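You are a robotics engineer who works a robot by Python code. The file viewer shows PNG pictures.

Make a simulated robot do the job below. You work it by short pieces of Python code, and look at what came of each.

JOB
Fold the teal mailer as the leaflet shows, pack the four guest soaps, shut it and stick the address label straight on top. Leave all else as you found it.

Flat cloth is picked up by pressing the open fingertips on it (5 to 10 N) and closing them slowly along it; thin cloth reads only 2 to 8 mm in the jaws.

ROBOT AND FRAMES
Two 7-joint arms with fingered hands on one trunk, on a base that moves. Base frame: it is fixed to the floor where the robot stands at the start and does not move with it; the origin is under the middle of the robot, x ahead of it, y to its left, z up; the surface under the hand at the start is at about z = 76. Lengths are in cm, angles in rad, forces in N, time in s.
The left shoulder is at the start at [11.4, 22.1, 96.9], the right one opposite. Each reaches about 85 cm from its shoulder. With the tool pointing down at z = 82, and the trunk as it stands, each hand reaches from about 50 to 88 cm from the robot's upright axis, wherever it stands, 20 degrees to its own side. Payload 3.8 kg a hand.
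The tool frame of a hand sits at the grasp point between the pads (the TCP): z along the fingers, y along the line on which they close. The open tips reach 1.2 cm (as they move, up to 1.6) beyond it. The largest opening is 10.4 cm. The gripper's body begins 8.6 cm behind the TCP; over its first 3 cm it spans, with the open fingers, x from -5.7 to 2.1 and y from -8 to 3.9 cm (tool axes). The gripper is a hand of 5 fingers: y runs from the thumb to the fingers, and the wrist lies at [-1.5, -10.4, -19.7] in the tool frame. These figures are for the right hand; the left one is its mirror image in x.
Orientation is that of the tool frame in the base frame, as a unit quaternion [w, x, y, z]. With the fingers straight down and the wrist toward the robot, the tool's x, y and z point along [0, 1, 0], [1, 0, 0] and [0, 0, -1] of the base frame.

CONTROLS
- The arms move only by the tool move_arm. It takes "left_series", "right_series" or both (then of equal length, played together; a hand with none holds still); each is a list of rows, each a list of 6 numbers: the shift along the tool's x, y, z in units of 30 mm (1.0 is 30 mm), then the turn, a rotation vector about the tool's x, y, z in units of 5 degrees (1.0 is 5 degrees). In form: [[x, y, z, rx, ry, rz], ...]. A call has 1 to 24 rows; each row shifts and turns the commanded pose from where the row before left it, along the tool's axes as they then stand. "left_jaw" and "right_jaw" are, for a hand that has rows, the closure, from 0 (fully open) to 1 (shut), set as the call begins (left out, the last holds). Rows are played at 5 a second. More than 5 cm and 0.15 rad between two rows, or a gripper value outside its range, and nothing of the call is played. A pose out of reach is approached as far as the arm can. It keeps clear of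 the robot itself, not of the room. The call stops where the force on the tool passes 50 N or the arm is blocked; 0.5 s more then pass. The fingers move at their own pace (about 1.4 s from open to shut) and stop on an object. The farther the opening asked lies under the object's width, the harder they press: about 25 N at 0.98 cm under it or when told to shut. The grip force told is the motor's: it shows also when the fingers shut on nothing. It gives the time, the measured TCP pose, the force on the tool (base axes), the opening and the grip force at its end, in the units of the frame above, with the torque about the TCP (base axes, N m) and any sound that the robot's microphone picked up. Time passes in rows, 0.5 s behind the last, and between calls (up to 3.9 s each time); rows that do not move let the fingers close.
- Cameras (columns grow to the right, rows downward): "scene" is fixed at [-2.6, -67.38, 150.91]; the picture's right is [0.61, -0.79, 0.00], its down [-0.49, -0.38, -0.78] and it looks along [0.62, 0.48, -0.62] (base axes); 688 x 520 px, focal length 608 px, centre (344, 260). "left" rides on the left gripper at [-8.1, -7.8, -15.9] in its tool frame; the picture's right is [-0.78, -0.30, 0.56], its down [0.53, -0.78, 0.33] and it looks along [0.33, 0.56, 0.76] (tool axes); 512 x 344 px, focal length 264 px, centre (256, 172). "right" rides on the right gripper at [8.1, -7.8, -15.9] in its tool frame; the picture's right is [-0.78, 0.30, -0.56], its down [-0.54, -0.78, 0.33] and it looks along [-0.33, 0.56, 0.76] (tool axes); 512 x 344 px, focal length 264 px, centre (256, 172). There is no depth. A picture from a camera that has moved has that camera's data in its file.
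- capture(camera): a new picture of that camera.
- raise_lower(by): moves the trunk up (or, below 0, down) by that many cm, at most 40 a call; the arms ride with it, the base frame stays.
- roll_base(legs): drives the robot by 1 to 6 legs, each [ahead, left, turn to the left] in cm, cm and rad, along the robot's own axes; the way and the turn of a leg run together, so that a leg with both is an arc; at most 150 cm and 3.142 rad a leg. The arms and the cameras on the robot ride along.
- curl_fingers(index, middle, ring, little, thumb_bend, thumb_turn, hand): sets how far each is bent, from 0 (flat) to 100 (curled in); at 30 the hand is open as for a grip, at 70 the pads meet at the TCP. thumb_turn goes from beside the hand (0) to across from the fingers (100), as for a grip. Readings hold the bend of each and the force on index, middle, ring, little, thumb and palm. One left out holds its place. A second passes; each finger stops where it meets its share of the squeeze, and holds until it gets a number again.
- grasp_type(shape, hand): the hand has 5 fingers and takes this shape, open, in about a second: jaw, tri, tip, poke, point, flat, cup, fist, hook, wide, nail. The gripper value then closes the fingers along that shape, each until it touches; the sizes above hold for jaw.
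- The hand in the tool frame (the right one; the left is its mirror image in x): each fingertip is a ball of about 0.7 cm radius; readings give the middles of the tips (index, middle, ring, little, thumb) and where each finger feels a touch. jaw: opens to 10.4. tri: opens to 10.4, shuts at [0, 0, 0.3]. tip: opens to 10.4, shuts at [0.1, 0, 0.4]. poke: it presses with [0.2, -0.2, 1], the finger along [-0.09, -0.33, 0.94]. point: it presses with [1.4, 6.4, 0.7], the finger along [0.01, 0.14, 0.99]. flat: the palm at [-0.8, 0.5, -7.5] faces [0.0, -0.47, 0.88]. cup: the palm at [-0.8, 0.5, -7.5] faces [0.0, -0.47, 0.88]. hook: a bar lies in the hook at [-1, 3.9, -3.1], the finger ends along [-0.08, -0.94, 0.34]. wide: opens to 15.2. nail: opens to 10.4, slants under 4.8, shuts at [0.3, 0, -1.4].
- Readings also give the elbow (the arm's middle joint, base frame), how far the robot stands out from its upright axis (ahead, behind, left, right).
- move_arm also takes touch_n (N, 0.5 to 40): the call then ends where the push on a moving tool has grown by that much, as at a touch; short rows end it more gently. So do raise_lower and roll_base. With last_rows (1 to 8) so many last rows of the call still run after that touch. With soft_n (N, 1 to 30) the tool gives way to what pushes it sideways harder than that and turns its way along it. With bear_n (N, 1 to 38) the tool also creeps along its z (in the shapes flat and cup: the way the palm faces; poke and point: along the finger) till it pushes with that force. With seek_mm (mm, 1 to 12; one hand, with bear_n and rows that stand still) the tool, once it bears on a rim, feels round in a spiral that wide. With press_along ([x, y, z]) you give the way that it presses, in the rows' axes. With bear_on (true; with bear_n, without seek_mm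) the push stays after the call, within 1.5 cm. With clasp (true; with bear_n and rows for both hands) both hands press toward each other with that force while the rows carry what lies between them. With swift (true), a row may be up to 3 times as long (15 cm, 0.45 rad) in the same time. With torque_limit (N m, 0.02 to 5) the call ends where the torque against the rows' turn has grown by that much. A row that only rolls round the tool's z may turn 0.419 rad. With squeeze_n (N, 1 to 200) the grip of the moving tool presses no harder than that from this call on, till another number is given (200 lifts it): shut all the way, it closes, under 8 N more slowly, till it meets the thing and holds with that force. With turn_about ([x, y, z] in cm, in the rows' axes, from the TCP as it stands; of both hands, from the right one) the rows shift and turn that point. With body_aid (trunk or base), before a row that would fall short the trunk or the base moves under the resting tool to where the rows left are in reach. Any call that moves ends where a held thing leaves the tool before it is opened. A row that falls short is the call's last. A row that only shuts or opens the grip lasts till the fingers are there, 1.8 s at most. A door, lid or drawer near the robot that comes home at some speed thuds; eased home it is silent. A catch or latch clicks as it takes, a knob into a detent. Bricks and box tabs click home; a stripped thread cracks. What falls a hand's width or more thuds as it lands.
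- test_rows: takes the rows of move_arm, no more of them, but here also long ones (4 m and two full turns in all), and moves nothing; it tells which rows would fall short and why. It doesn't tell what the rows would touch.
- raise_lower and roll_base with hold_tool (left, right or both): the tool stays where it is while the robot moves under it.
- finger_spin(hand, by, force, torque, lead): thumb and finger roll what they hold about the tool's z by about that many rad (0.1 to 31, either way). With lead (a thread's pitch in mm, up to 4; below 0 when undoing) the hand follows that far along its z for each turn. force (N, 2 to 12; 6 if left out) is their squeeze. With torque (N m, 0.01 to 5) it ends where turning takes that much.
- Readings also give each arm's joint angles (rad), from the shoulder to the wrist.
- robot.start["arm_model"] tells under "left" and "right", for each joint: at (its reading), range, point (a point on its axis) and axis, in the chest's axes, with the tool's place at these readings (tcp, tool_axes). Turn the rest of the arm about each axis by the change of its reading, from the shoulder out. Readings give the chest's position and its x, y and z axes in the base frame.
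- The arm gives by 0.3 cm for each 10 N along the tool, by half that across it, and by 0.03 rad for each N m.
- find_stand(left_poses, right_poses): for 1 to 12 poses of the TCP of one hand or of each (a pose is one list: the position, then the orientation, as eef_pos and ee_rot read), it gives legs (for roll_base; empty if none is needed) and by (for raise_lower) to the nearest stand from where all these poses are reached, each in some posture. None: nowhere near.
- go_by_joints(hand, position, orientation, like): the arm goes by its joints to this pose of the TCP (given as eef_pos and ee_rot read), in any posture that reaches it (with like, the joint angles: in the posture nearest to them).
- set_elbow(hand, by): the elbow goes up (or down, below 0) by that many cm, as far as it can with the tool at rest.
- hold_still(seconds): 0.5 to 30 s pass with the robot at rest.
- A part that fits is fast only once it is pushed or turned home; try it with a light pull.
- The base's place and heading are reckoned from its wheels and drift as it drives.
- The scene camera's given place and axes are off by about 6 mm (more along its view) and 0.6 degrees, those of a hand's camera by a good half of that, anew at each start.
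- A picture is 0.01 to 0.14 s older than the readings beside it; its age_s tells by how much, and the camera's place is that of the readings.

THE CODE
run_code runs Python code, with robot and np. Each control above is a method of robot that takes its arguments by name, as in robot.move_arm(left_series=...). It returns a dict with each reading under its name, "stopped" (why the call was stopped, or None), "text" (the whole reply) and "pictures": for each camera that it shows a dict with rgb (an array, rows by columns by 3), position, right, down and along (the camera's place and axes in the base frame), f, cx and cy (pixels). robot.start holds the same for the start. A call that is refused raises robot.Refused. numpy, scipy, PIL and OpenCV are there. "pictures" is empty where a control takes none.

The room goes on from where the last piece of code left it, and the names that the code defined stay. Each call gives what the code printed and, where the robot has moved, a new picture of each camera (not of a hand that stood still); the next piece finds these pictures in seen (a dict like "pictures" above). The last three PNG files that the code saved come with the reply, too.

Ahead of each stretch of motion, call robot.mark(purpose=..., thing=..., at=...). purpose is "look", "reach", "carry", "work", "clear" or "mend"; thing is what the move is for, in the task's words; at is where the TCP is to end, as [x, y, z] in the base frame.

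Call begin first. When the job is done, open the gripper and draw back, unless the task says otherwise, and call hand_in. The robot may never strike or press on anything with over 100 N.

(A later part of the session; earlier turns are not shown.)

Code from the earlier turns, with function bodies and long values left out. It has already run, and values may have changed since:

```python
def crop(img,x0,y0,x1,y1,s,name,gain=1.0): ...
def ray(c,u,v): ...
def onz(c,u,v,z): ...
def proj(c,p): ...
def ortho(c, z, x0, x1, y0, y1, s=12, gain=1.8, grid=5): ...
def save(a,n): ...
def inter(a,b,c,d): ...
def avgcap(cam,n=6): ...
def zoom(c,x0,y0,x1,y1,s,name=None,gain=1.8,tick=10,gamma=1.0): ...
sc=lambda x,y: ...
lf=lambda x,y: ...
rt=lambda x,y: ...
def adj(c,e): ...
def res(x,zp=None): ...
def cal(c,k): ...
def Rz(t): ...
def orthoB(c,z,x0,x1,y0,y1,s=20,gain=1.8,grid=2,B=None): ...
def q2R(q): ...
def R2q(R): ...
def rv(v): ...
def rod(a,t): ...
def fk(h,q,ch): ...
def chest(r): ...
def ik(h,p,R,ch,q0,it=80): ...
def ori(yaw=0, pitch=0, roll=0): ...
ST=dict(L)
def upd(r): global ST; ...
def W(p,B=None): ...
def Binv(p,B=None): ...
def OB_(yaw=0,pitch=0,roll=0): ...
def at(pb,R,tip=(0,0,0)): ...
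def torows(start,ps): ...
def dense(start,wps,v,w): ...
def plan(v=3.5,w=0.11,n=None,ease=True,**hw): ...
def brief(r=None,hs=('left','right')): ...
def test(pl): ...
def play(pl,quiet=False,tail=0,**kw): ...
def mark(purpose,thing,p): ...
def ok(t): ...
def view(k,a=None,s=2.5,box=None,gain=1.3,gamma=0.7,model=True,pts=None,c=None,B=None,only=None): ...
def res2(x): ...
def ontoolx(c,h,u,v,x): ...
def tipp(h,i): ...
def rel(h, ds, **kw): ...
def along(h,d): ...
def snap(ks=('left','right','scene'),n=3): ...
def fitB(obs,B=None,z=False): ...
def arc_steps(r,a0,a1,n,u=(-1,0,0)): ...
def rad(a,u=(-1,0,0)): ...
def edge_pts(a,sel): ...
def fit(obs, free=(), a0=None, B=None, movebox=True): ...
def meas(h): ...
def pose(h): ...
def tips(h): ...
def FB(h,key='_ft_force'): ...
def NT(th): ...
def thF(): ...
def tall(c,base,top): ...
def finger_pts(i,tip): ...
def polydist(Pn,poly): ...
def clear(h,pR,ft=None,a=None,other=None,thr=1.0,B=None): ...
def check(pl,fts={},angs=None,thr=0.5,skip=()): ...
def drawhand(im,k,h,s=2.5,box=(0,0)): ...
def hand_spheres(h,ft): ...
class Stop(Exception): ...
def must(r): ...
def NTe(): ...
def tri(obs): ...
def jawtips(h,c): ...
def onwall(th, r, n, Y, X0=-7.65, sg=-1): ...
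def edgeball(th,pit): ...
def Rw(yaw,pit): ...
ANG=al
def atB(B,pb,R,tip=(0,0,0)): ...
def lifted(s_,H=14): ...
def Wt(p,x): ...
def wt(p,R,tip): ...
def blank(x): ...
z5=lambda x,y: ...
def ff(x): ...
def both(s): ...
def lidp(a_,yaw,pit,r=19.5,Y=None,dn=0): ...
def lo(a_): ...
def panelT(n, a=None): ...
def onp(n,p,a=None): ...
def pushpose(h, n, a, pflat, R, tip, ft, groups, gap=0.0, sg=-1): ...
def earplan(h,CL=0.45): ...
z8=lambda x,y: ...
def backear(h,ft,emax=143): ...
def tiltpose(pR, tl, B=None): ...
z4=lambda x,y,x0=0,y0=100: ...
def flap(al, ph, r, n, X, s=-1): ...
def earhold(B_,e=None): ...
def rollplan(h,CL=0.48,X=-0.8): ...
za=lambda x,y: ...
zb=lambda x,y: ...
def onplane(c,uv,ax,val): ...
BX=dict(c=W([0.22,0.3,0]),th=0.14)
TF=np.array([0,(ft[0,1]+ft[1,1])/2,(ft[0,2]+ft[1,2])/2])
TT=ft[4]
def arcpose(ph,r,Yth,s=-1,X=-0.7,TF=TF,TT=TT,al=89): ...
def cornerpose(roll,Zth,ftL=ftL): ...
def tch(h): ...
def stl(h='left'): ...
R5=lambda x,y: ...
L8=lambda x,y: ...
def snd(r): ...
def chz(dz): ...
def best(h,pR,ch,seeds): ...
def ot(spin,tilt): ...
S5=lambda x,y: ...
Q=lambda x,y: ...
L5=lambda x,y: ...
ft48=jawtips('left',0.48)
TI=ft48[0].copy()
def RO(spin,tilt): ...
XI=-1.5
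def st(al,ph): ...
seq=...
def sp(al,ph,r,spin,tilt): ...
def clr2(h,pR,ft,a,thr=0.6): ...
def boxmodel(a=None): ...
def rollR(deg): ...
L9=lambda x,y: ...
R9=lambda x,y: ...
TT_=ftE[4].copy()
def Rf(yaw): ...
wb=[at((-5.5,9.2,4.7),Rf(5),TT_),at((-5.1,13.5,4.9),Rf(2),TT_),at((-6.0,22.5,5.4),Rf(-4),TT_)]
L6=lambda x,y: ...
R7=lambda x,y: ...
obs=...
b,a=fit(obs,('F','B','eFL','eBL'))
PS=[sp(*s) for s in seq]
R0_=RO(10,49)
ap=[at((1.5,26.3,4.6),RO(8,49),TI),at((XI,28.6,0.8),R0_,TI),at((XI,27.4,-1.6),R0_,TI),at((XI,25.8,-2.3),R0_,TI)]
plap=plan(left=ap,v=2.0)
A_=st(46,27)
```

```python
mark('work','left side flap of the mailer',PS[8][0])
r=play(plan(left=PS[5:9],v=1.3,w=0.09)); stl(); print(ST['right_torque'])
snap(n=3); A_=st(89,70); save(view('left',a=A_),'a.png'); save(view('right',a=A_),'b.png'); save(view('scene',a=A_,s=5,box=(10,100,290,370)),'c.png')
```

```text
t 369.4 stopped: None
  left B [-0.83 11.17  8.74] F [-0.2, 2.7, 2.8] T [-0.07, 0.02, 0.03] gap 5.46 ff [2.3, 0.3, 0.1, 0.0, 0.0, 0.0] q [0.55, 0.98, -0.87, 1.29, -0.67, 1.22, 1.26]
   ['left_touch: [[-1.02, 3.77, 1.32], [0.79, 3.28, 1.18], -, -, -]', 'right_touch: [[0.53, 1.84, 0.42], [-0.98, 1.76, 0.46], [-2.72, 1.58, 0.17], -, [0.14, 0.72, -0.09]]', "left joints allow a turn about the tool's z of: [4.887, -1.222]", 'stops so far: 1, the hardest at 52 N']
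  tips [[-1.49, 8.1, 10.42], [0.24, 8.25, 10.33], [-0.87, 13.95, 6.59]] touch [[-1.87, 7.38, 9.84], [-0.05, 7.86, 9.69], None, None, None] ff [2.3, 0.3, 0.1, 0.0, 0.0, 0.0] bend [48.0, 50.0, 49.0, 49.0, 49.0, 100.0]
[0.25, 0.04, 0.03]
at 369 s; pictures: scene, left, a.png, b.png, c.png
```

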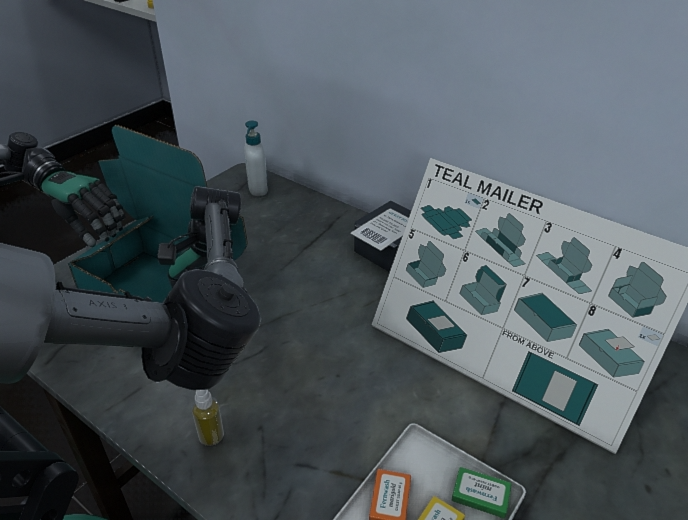

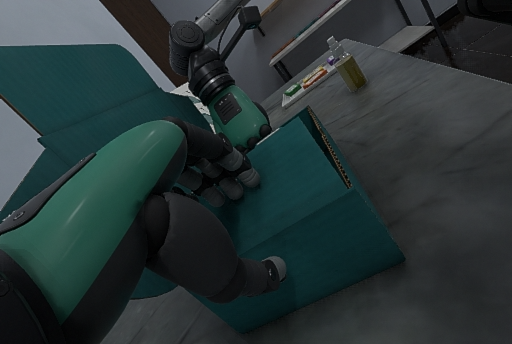

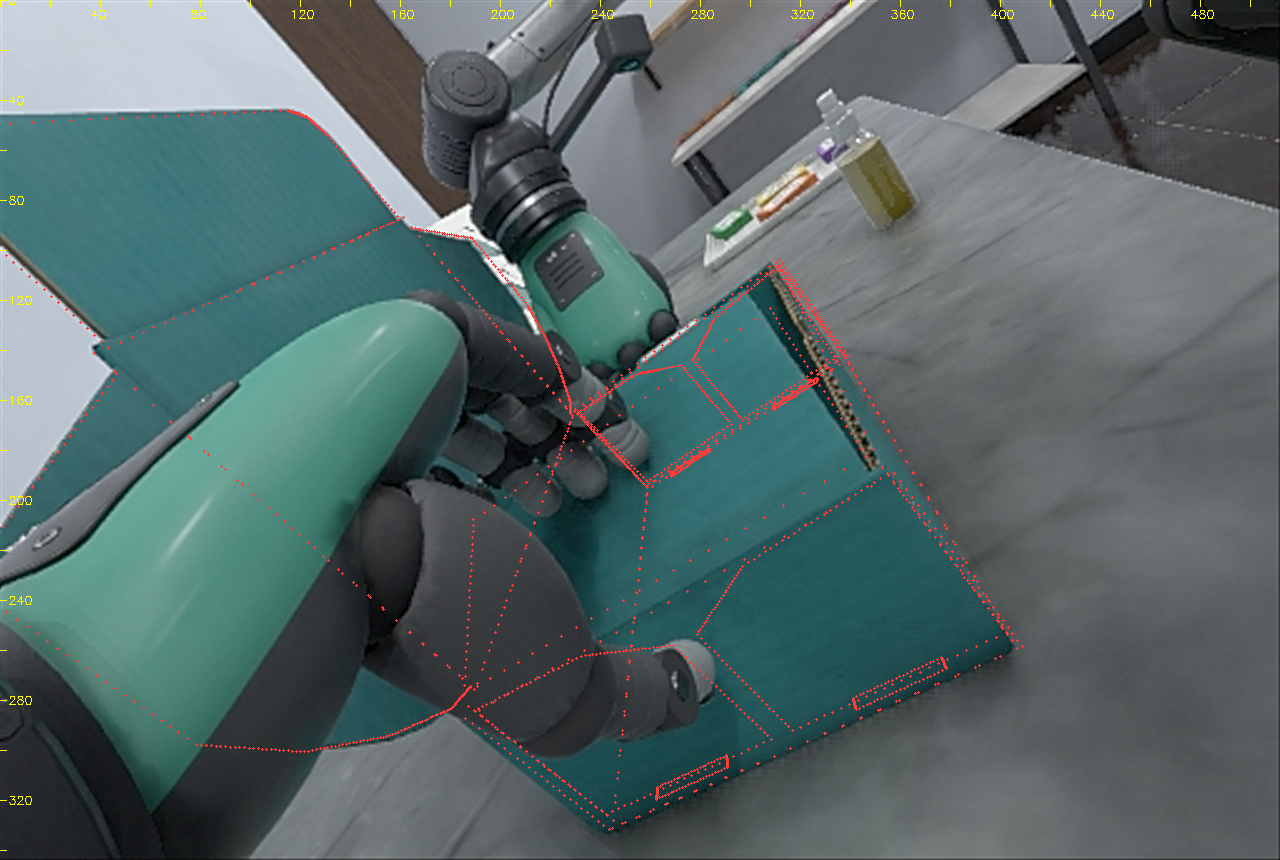

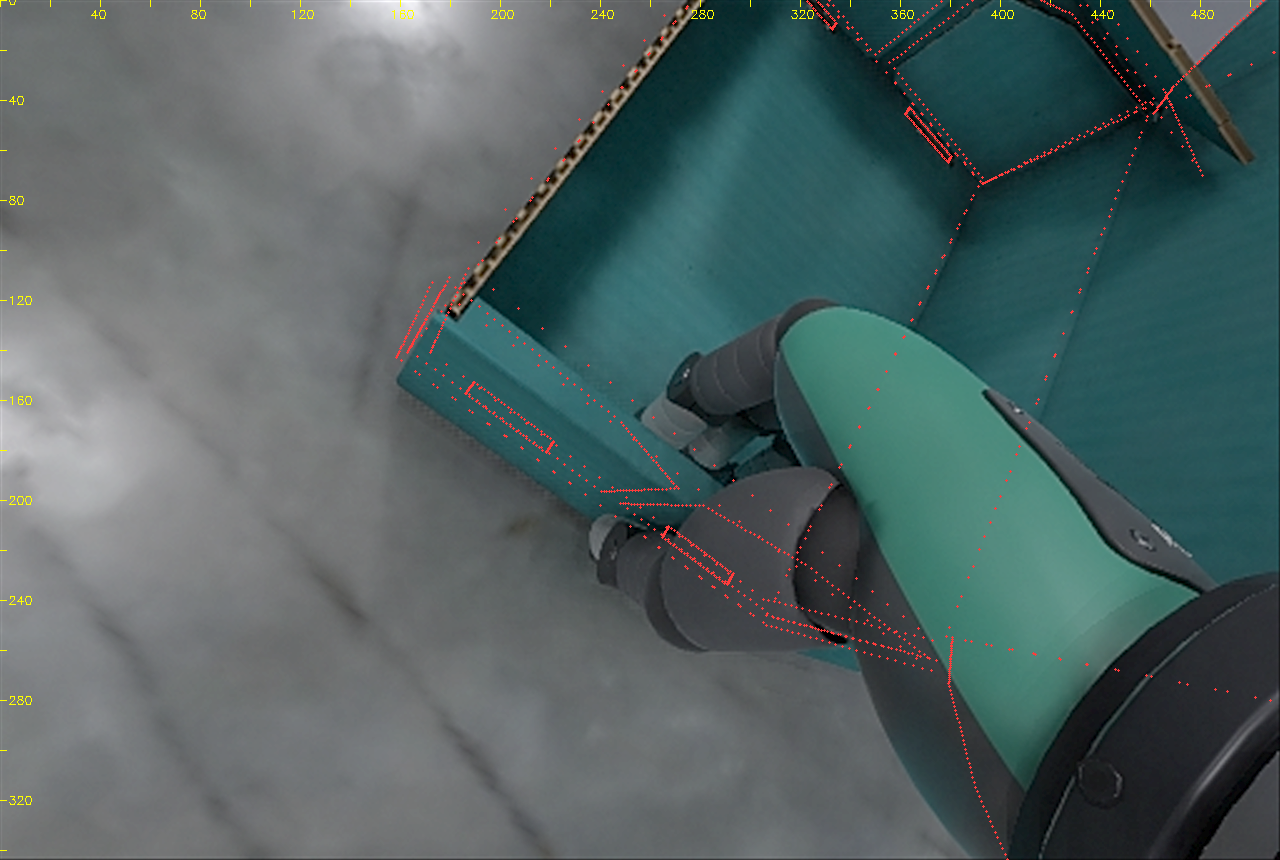

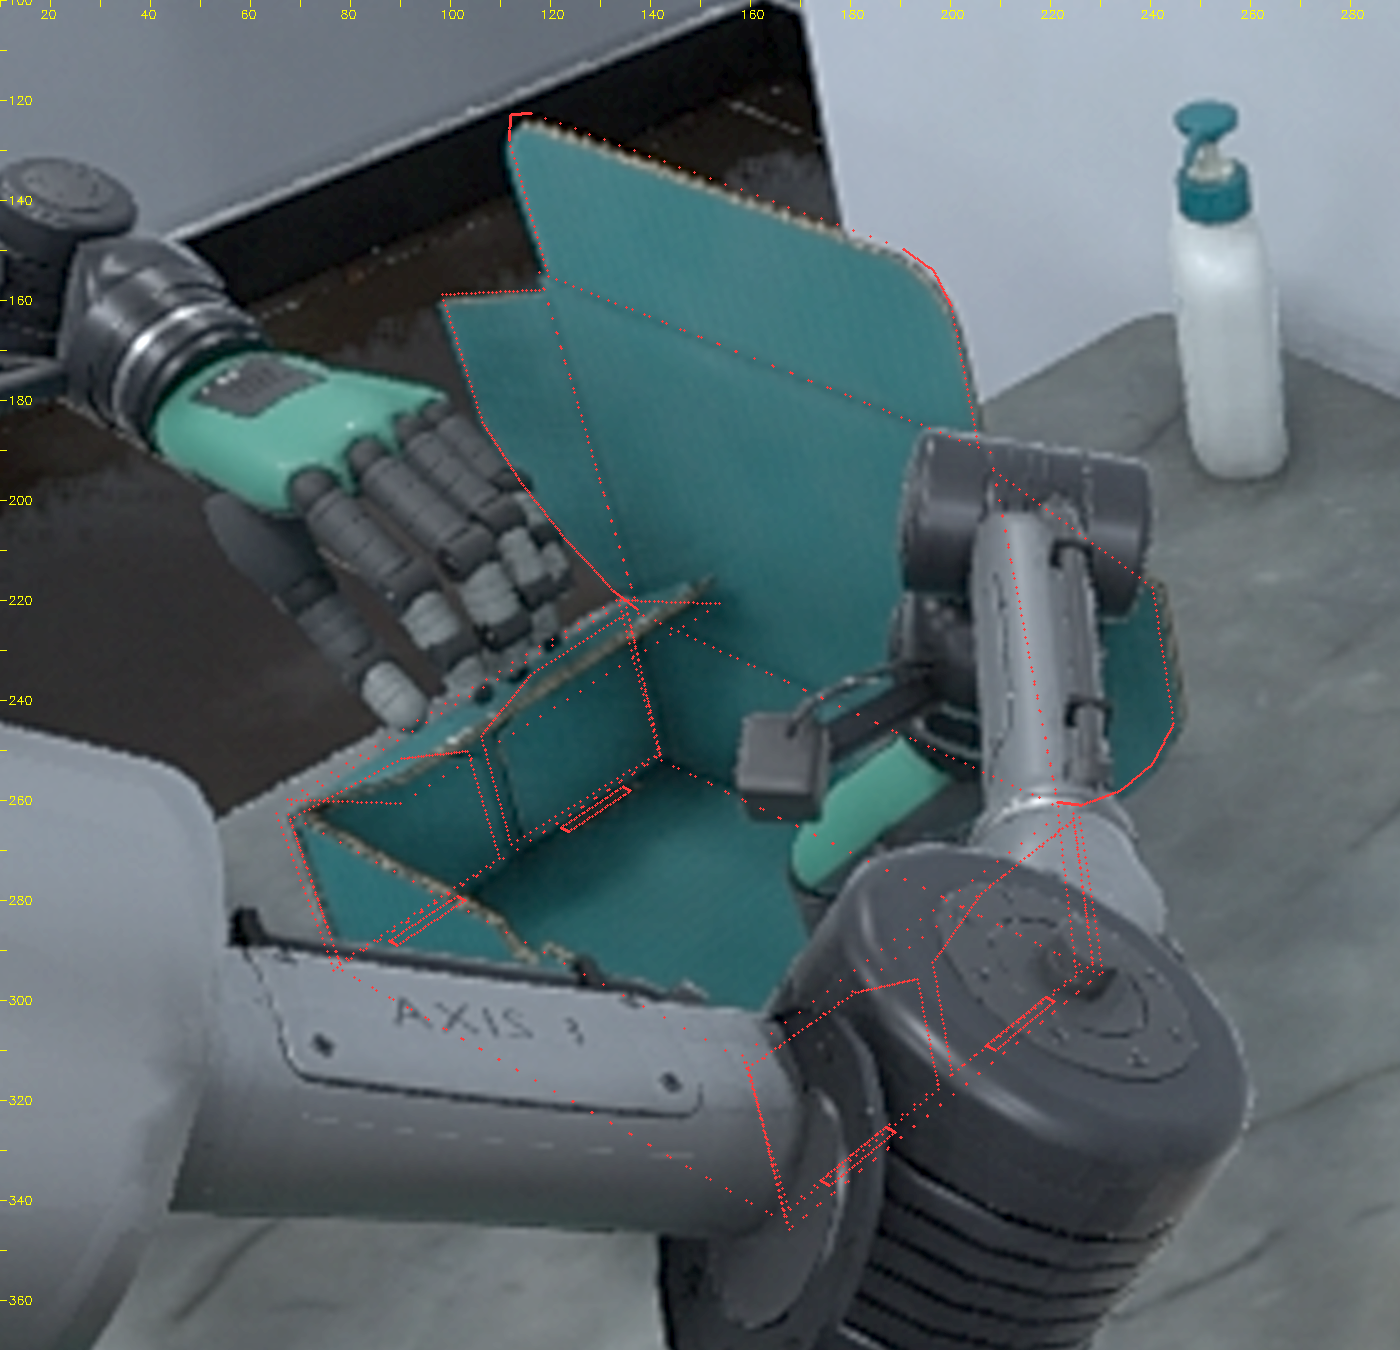

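```python
snap(('right',),6); save(view('right',a=st(91,60),s=7,box=(300,0,512,110),model=False,gain=1.9),'b.png')
TFl=np.array([0,ft48[1,1],ft48[1,2]]); TTl=ft48[4].copy()
ARC=[]
for ph,r_,Yt in ((72,3.95,13.9),(85,3.85,13.5),(100,3.75,13.1),(115,3.65,12.9),(128,3.6,12.85),(138,3.6,12.85)):
    p,pit,f=arcpose(ph,r_,Yt,1,-0.85,TFl,TTl,90); ARC.append(p); print(ph,round(pit,1),np.round(f,2),np.round(Binv(p[0]),2),np.round(Binv(p[0]+p[1]@TTl),2),clear('left',p,ft48,st(90,ph),other=(meas('right'),None),thr=0.5))
test(plan(left=ARC,v=1))
```

```text
72 30.4 [-0.85  7.9  10.02] [-0.85 11.04  8.65] [-0.88 13.9   6.69] {'f1t-iL': 0.2, 'f0t-iL': 0.2}
85 31.5 [-0.85  7.57  9.13] [-0.85 10.68  7.69] [-0.88 13.5   5.68] {'f1t-iL': 0.2, 'f0t-iL': 0.2}
100 35.4 [-0.85  7.42  8.07] [-0.85 10.42  6.42] [-0.88 13.1   4.22] {'f1t-iL': 0.2, 'f0t-iL': 0.2, 'tht-oL': 0.5}
115 39.8 [-0.85  7.53  7.03] [-0.85 10.4   5.16] [-0.88 12.9   2.76] {'f1t-iL': 0.2, 'f0t-iL': 0.2, 'tht-oL': 0.3, 'f2t-iL': 0.5}
128 43.8 [-0.85  7.79  6.18] [-0.85 10.52  4.11] [-0.88 12.85  1.54] {'tht-oL': 0.2, 'f1t-iL': 0.2, 'f0t-iL': 0.2, 'f2t-iL': 0.3, 'f3t-iL': 0.5}
138 47.3 [-0.85  8.08  5.56] [-0.85 10.69  3.33] [-0.88 12.85  0.63] {'tht-table': -0.1, 'f3t-iL': 0.0, 'f3-iL': 0.1, 'f0t-iL': 0.1, 'tht-oL': 0.2, 'f1t-iL': 0.2, 'f2t-iL': 0.2, 'th-table': 0.4}
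test 7 rows: every row is in reach
left fingertips at the last pose, as now bent (base frame): [[42.1, 18.7, 81.8], [43.7, 18.9, 81.8], [45.3, 19.2, 82.1], [46.9, 20.1, 83.1], [42.3, 23.5, 76.8]]
at 369 s; pictures: scene, b.png
```

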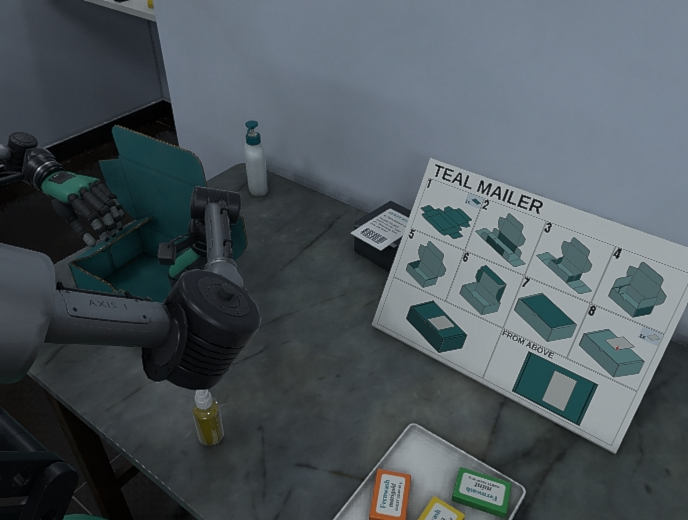

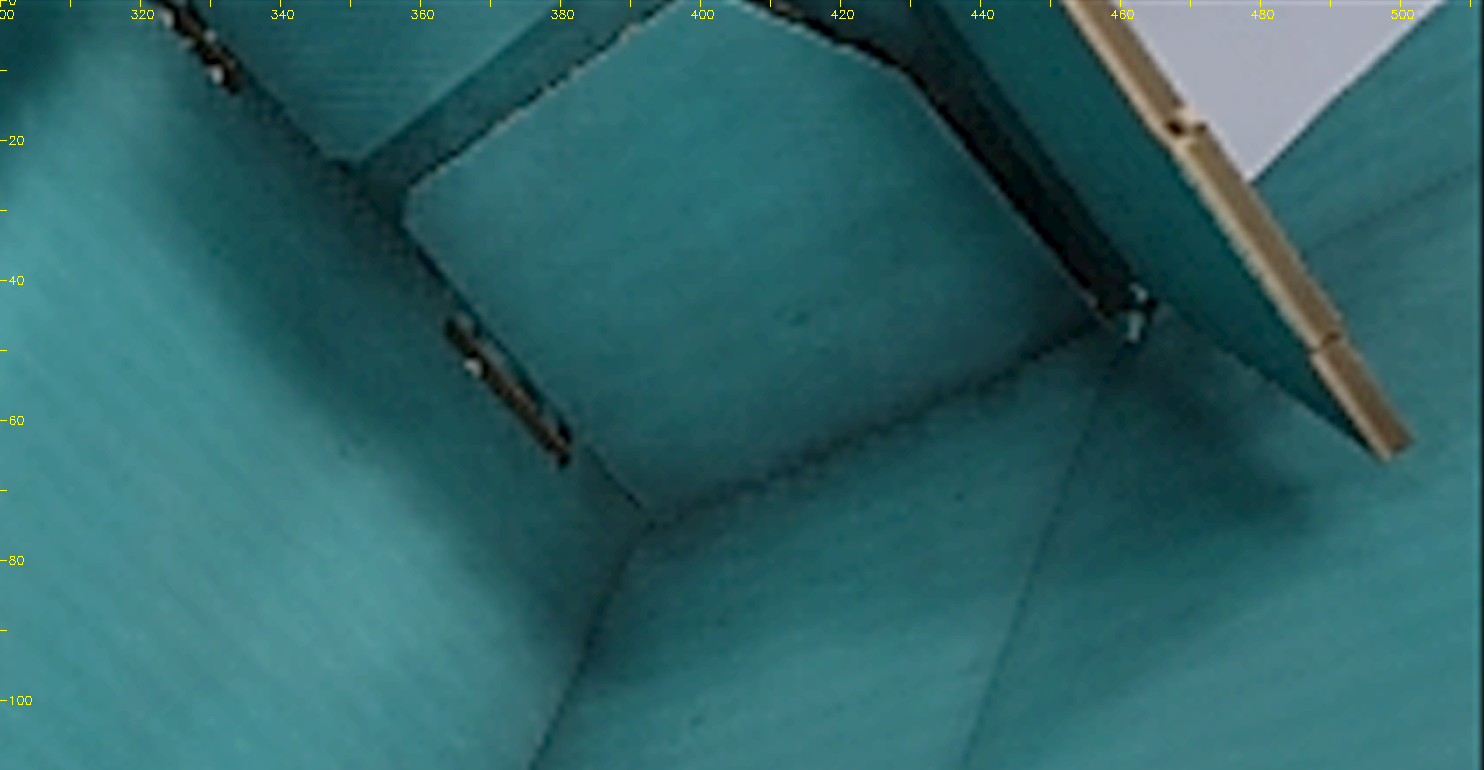

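```python
print(TF,TT)
def arcs(c,L):
    ft=jawtips('left',c); out=[]
    for ph,r_,Yt in L:
        p,pit,f=arcpose(ph,r_,Yt,1,-0.85,np.array([0,ft[1,1],ft[1,2]]),ft[4],90); out.append(p); print(c,ph,round(pit,1),np.round(f,2),np.round(Binv(p[0]),2),np.round(Binv(p[0]+p[1]@ft[4]),2),clear('left',p,ft,st(90,ph),thr=0.3))
    return out
for c in (0.56,0.62): arcs(c,((72,3.95,13.3),(85,3.85,13.0),(100,3.75,12.9),(115,3.65,12.85),(128,3.6,12.85),(138,3.6,12.85)))
```

```text
[0.   2.81 0.4 ] [-0.13 -2.76  0.31]
0.56 72 28.1 [-0.85  7.9  10.02] [-0.85 10.73  8.97] [-0.87 13.3   7.31] {'f1t-iL': 0.2, 'f0t-iL': 0.2}
0.56 85 27.3 [-0.85  7.57  9.13] [-0.85 10.41  8.11] [-0.87 13.    6.49] {'f1t-iL': 0.2, 'f0t-iL': 0.2}
0.56 100 26.2 [-0.85  7.42  8.07] [-0.85 10.28  7.11] [-0.87 12.9   5.53] {'f1t-iL': 0.2, 'f0t-iL': 0.2, 'tht-oL': 0.3}
0.56 115 29.6 [-0.85  7.53  7.03] [-0.85 10.32  5.9 ] [-0.87 12.85  4.18] {'tht-oL': 0.2, 'f1t-iL': 0.2, 'f0t-iL': 0.2}
0.56 128 34.5 [-0.85  7.79  6.18] [-0.85 10.48  4.82] [-0.87 12.85  2.89] {'tht-oL': 0.2, 'f1t-iL': 0.2, 'f0t-iL': 0.2}
0.56 138 39.3 [-0.85  8.08  5.56] [-0.85 10.65  3.98] [-0.87 12.85  1.86] {'f0t-iL': 0.1, 'tht-oL': 0.2, 'f1t-iL': 0.2, 'f2t-iL': 0.3}
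0.62 72 6.8 [-0.85  7.9  10.02] [-0.85 10.61 10.1 ] [-0.87 13.3   9.52] {'f1t-iL': 0.2, 'f0t-iL': 0.2}
0.62 85 3 [-0.85  7.57  9.13] [-0.85 10.26  9.39] [-0.87 12.99  8.99] {'f1t-iL': 0.2, 'f0t-iL': 0.2}
0.62 100 3 [-0.85  7.42  8.07] [-0.85 10.11  8.32] [-0.87 12.84  7.92] {'f1t-iL': 0.2, 'f0t-iL': 0.2}
0.62 115 12.5 [-0.85  7.53  7.03] [-0.85 10.23  6.84] [-0.87 12.85  6.  ] {'tht-oL': 0.2, 'f1t-iL': 0.2, 'f0t-iL': 0.2}
0.62 128 22.6 [-0.85  7.79  6.18] [-0.85 10.42  5.53] [-0.87 12.85  4.24] {'tht-oL': 0.2, 'f1t-iL': 0.2, 'f0t-iL': 0.2}
0.62 138 29.9 [-0.85  8.08  5.56] [-0.85 10.6   4.58] [-0.87 12.85  2.98] {'f0t-iL': 0.1, 'tht-oL': 0.2, 'f1t-iL': 0.2}
at 369 s; pictures: none, as the robot has not moved
```

```python
ARC=arcs(0.58,((76,3.95,13.15),(88,3.85,12.95),(101,3.75,12.87),(115,3.65,12.85),(128,3.6,12.85),(138,3.6,12.85)))
mark('work','left side flap of the mailer',ARC[-1][0])
r=play(plan(left=ARC,v=0.6,w=0.05),left_jaw=0.58,touch_n=10); stl(); snd(r)
snap(n=3); A_=st(90,138); save(view('left',a=A_),'a.png'); save(view('right',a=A_,s=5,box=(250,0,512,140),gain=1.7),'b.png'); save(view('scene',a=A_,s=5,box=(10,100,290,370)),'c.png')
```

```text
0.58 76 23.6 [-0.85  7.75  9.76] [-0.85 10.55  8.97] [-0.87 13.15  7.56] {'f1t-iL': 0.2, 'f0t-iL': 0.2}
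0.58 88 22.2 [-0.85  7.5   8.92] [-0.85 10.32  8.2 ] [-0.87 12.95  6.85] {'f1t-iL': 0.2, 'f0t-iL': 0.2}
0.58 101 22.0 [-0.85  7.41  7.99] [-0.85 10.23  7.28] [-0.87 12.87  5.94] {'tht-oL': 0.2, 'f1t-iL': 0.2, 'f0t-iL': 0.2}
0.58 115 25.6 [-0.85  7.53  7.03] [-0.85 10.3   6.14] [-0.87 12.85  4.64] {'tht-oL': 0.2, 'f1t-iL': 0.2, 'f0t-iL': 0.2}
0.58 128 31.3 [-0.85  7.79  6.18] [-0.85 10.46  5.03] [-0.87 12.85  3.28] {'tht-oL': 0.2, 'f1t-iL': 0.2, 'f0t-iL': 0.2}
0.58 138 36.6 [-0.85  8.08  5.56] [-0.85 10.64  4.16] [-0.87 12.85  2.2 ] {'f0t-iL': 0.1, 'tht-oL': 0.2, 'f1t-iL': 0.2, 'f2t-iL': 0.3}
t 372.9 stopped: None
  left B [-0.98 10.43  4.19] F [-0.3, -1.6, 5.7] T [-0.11, -0.01, -0.03] gap 4.45 ff [2.3, 2.2, 0.1, 0.1, 0.1, 0.0] q [0.55, 0.84, -0.88, 1.09, -0.67, 1.28, 1.15]
   ['left_touch: [[-0.7, 2.42, 0.59], [1.14, 2.5, 0.55], -, -, -]', 'right_touch: [[0.49, 1.83, 0.46], [-1.06, 1.86, 0.48], [-2.67, 1.65, 0.18], -, [0.11, 0.66, -0.09]]', "left joints allow a turn about the tool's z of: [6.283, -1.396]", 'stops so far: 1, the hardest at 52 N']
  tips [[-1.61, 7.77, 5.77], [0.13, 7.81, 5.77], [-1.0, 12.59, 2.37]] touch [[-1.68, 8.15, 5.29], [0.16, 8.11, 5.37], None, None, None] ff [2.3, 2.2, 0.1, 0.1, 0.1, 0.0] bend [52.0, 53.0, 53.0, 53.0, 52.0, 100.0]
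at 373 s; pictures: scene, left, a.png, b.png, c.png
```

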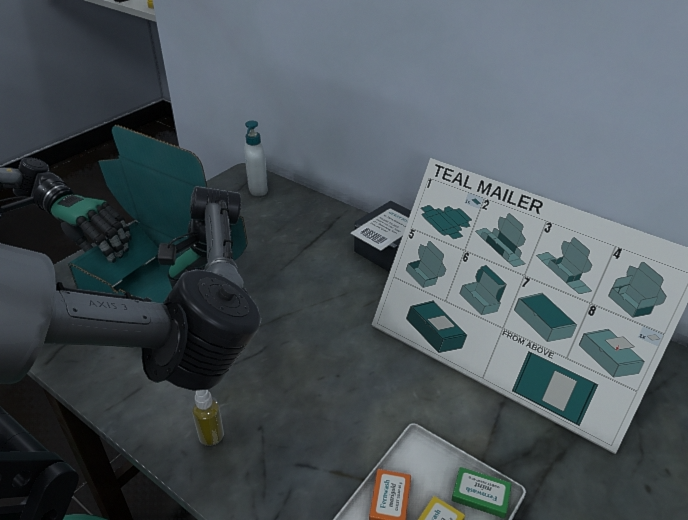

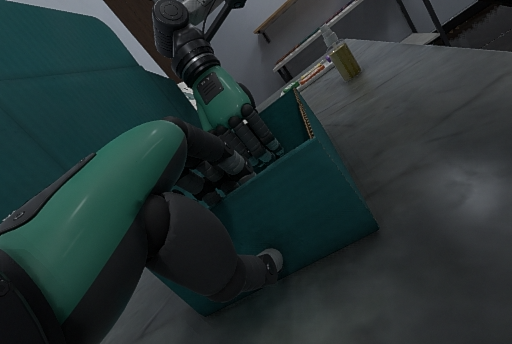

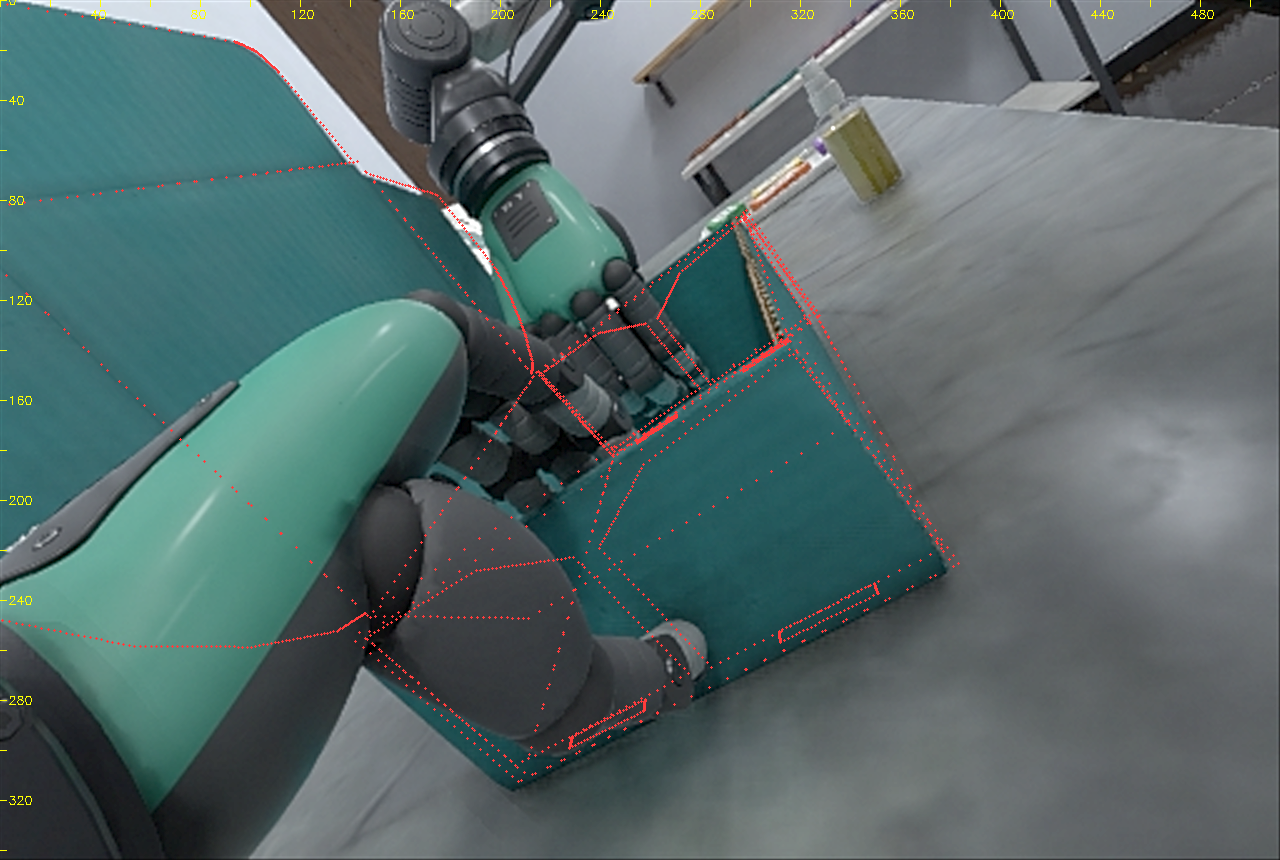

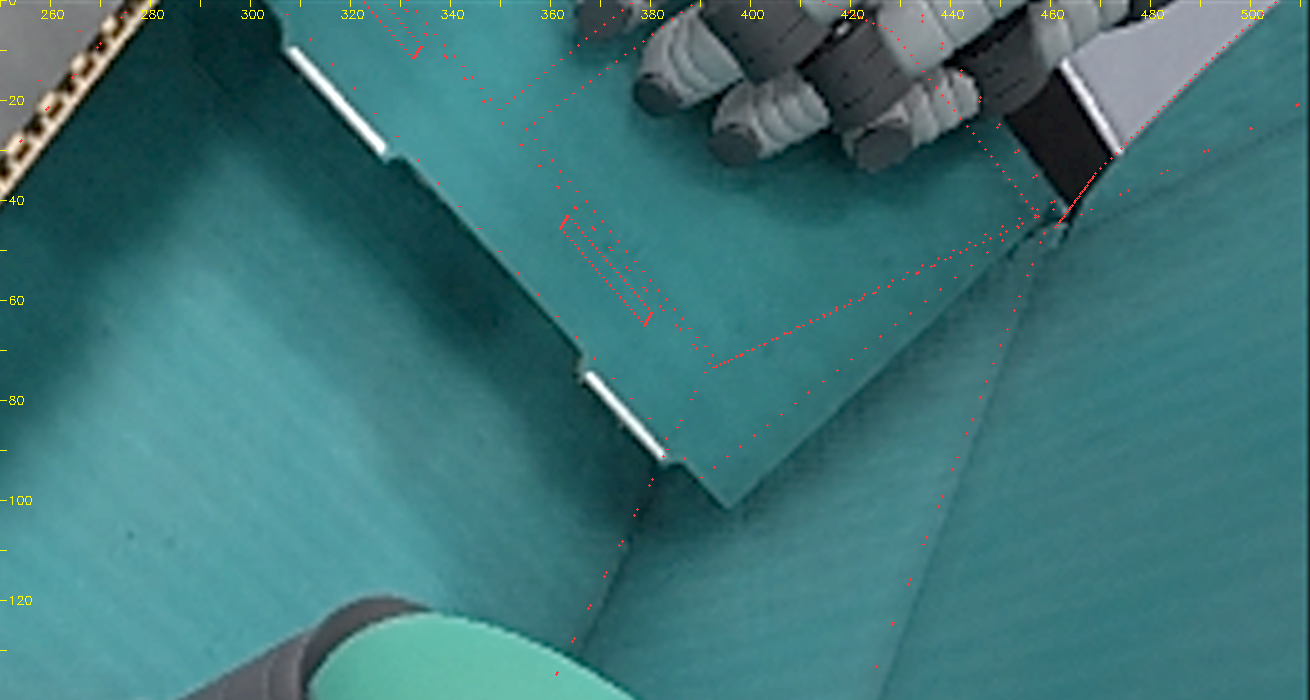

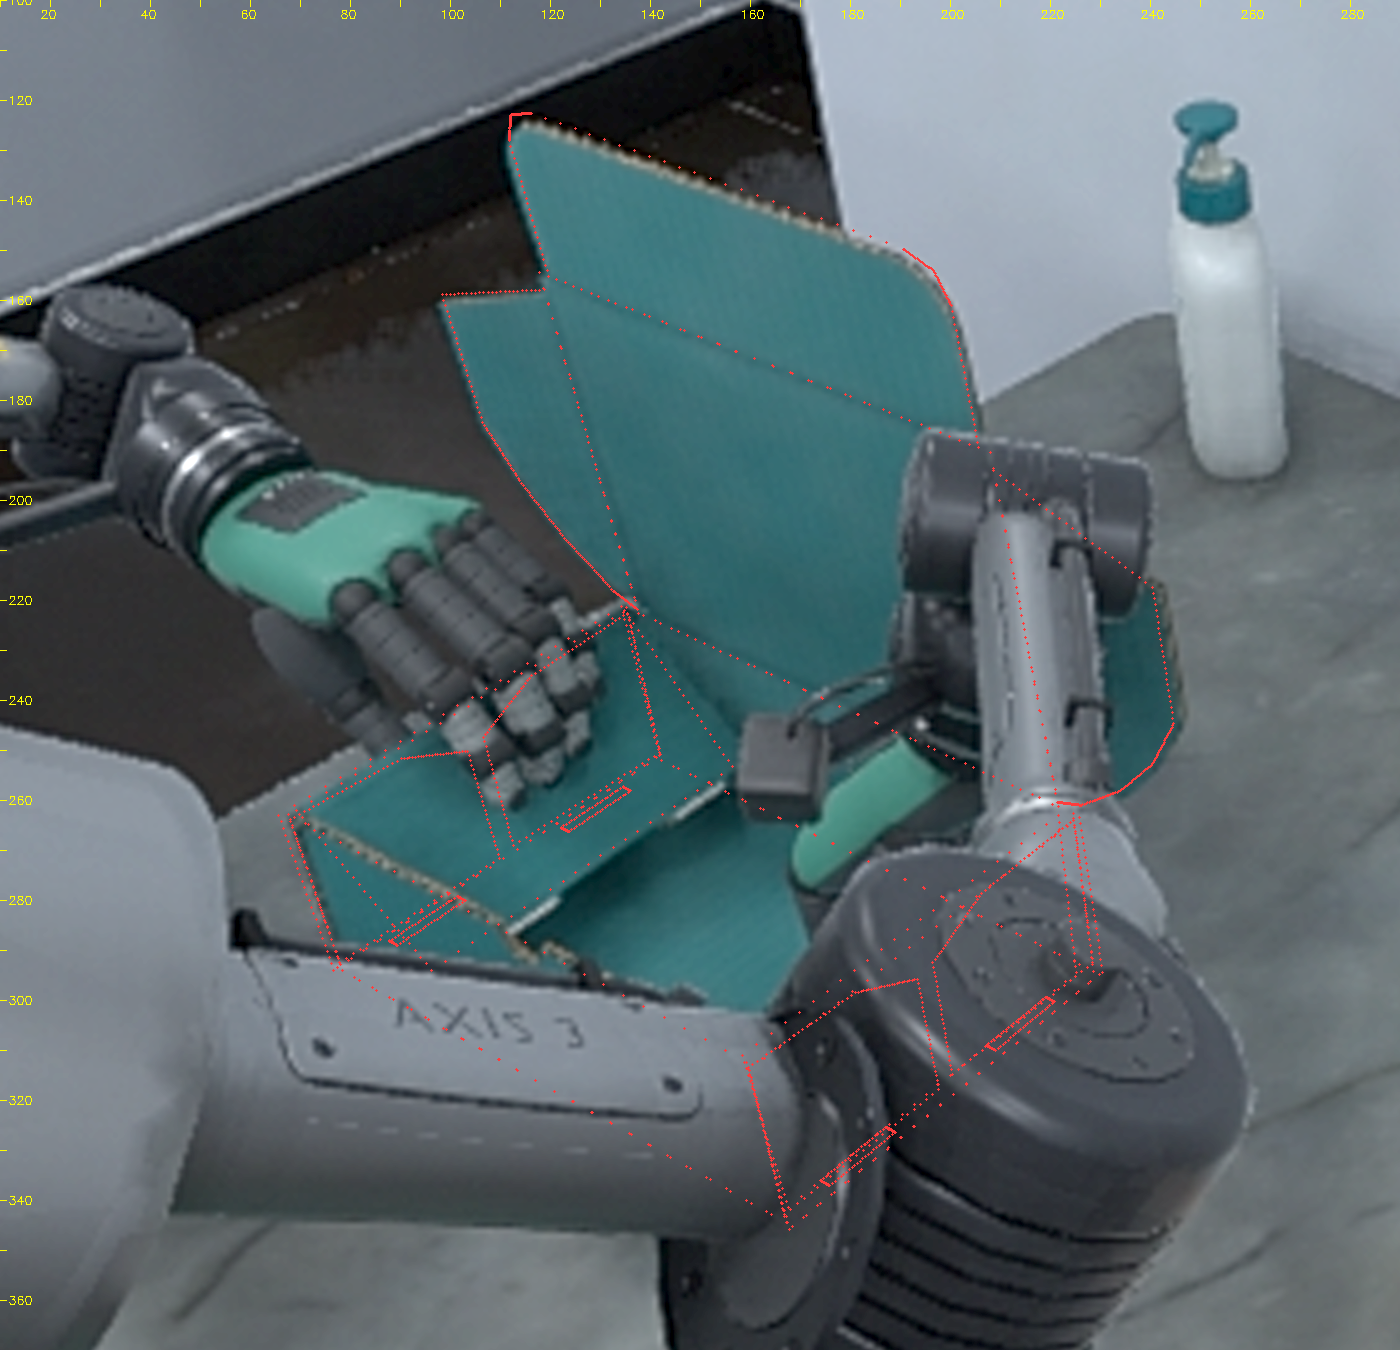

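```python
w=[at((-0.85,10.8,3.75),OB_(-90,22)),at((-0.85,11.35,3.1),OB_(-90,6))]
mark('work','left side wall of the mailer',w[-1][0])
r=play(plan(left=w,v=0.3,w=0.07),left_jaw=1.0,squeeze_n=7,tail=2); stl(); snd(r)
snap(('left','right'),3); A_=st(90,180); save(view('left',a=A_),'a.png'); save(view('right',a=A_,s=5,box=(250,0,512,140),gain=1.7,model=False),'b.png')
```

```text
t 375.6 stopped: None
  left B [-0.71 11.34  3.17] F [0.9, -3.7, 2.7] T [-0.06, -0.02, -0.01] gap 2.92 ff [3.7, 1.1, 0.3, 0.0, 1.1, 0.1] q [0.73, 1.0, -1.12, 1.47, -1.18, 0.96, 1.68]
   ['left_mean force: [0.15, -2.87, 3.19]', 'left_touch: [[-0.62, 2.04, 0.52], [1.05, 2.1, 0.52], [2.73, 1.94, 0.18], -, [-0.03, -0.31, 0.21]]', 'right_mean force: [-0.12, -0.17, 3.17]', 'right_touch: [[0.5, 1.89, 0.47], [-1.2, 1.84, 0.44], [-2.68, 1.66, 0.27], -, [0.15, 0.66, -0.05]]', "left joints allow a turn about the tool's z of: [5.585, -0.698]", 'stops so far: 1, the hardest at 52 N']
  tips [[-1.29, 8.67, 3.16], [0.39, 8.52, 3.2], [-0.7, 12.25, 3.05]] touch [[-1.31, 9.2, 2.94], [0.36, 9.15, 2.94], [2.04, 9.35, 3.25], None, [-0.73, 11.57, 3.0]] ff [3.7, 1.1, 0.3, 0.0, 1.1, 0.1] bend [56.0, 55.0, 56.0, 58.0, 65.0, 100.0]
at 376 s; pictures: scene, left, a.png, b.png
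```

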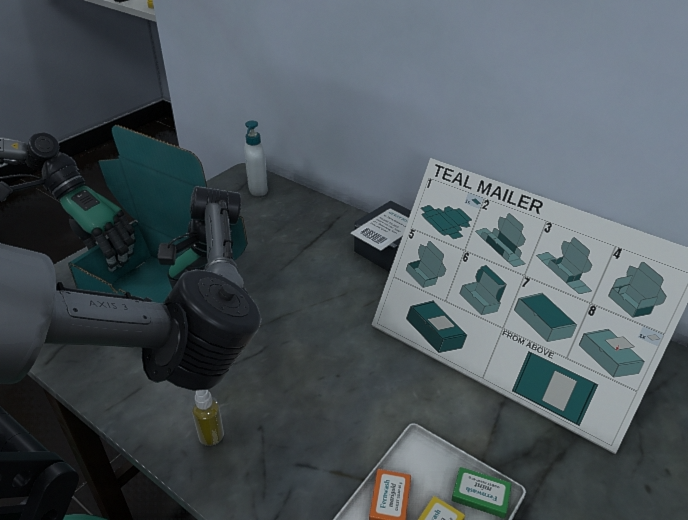

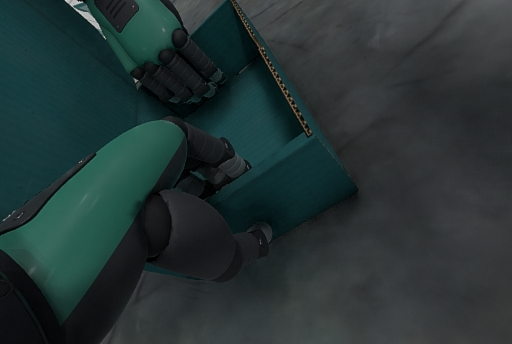

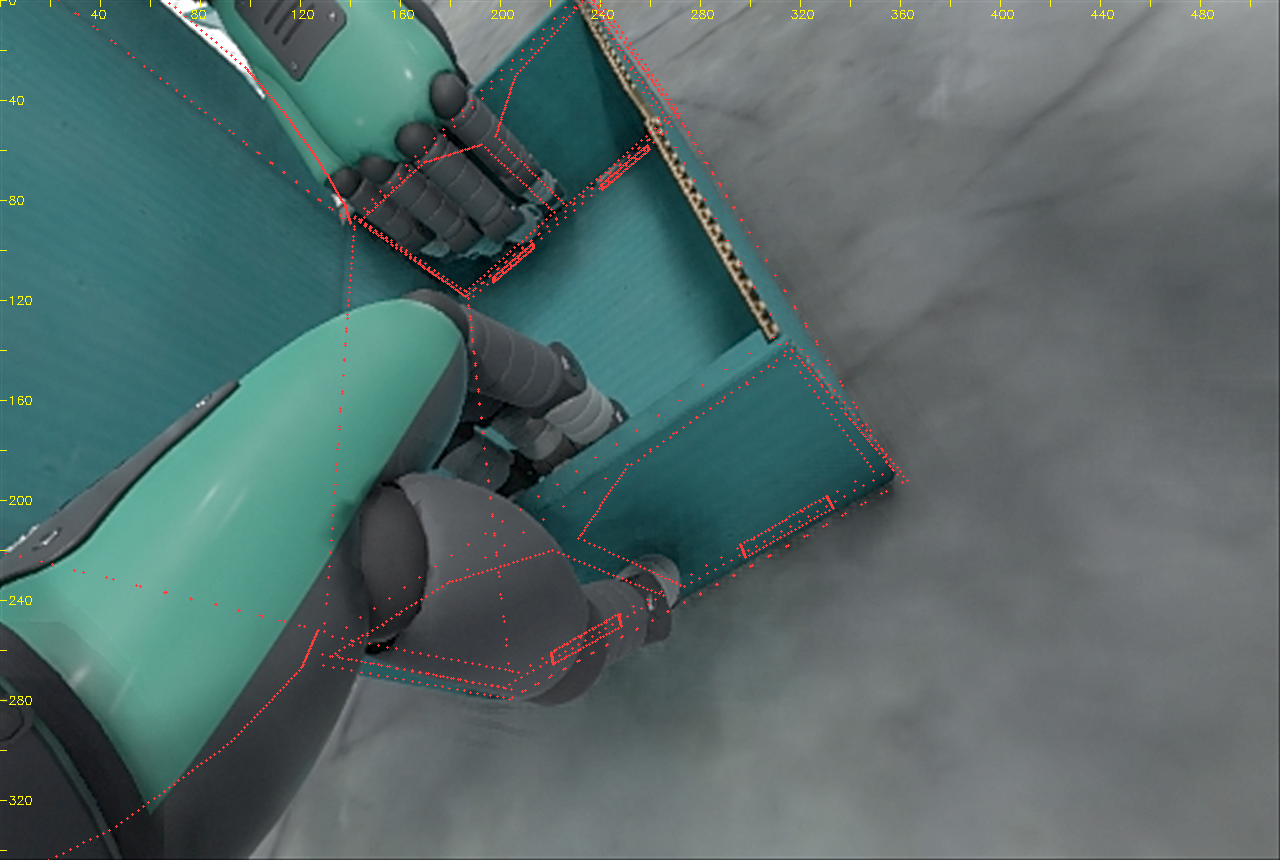

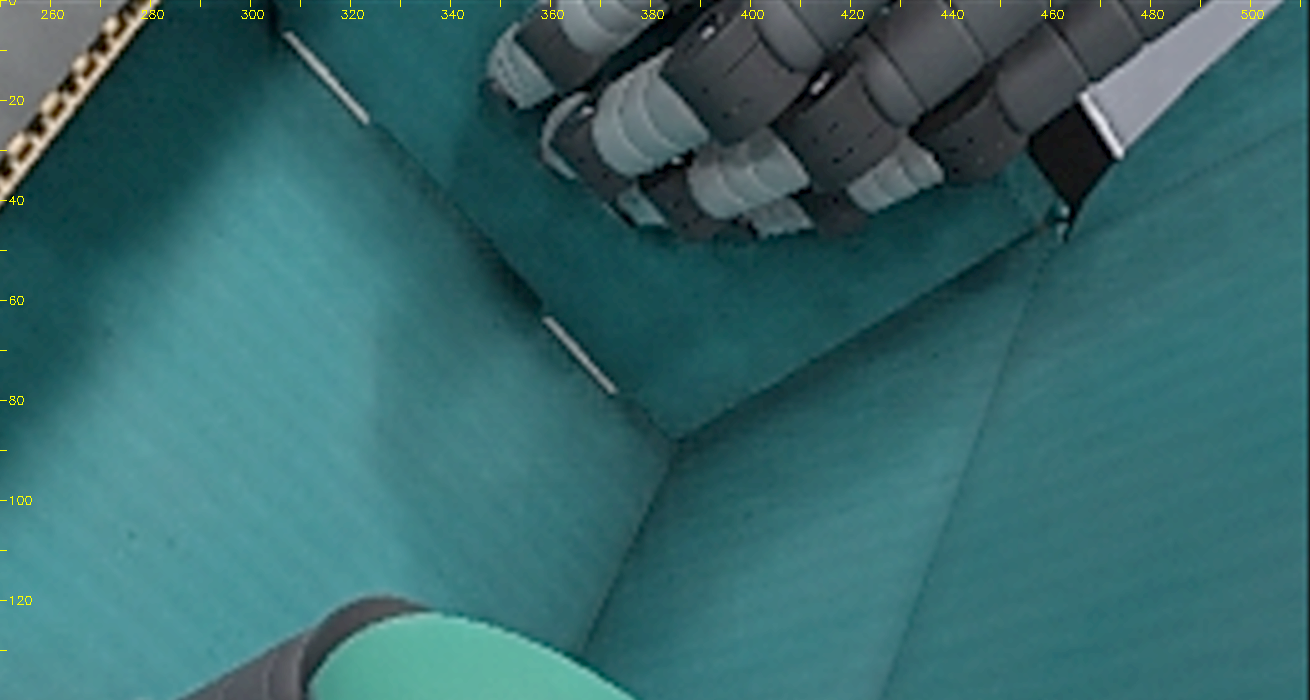

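```python
r=rel('left',[(0,-0.1,0),(0,-0.1,0)]+[(0,0,0)]*5,left_jaw=1.0,squeeze_n=22); stl(); snd(r)
snap(('left','right'),4); save(view('left',s=5,box=(170,40,400,280),gain=1.6,model=False),'a.png'); save(view('right',s=7,box=(280,0,490,110),gain=1.9,model=False),'b.png')
```

```text
t 377.2 stopped: None
  left B [-0.7  11.26  3.11] F [-1.0, 0.8, 4.0] T [-0.11, 0.03, -0.03] gap 2.6 ff [10.1, 3.4, 1.4, 0.0, 16.0, 0.1] q [0.73, 1.0, -1.12, 1.47, -1.19, 0.96, 1.68]
   ['left_mean force: [-0.19, 1.27, 4.17]', 'left_touch: [[-0.54, 1.9, 0.49], [1.08, 1.99, 0.41], [2.71, 1.8, 0.12], -, [0.04, -0.34, 0.17]]', 'right_mean force: [-0.06, -1.28, 3.3]', 'right_touch: [[0.51, 1.92, 0.48], [-1.19, 1.73, 0.33], [-2.72, 1.57, 0.33], -, [0.12, 0.65, -0.09]]', "left joints allow a turn about the tool's z of: [5.585, -0.698]", 'stops so far: 1, the hardest at 52 N']
  tips [[-1.25, 8.87, 3.06], [0.36, 8.89, 3.18], [-0.81, 12.19, 3.0]] touch [[-1.24, 9.33, 2.94], [0.38, 9.26, 3.02], [2.01, 9.48, 3.28], None, [-0.67, 11.6, 3.03]] ff [10.1, 3.4, 1.4, 0.0, 16.0, 0.1] bend [58.0, 58.0, 58.0, 61.0, 65.0, 100.0]
at 377 s; pictures: scene, left, a.png, b.png
```

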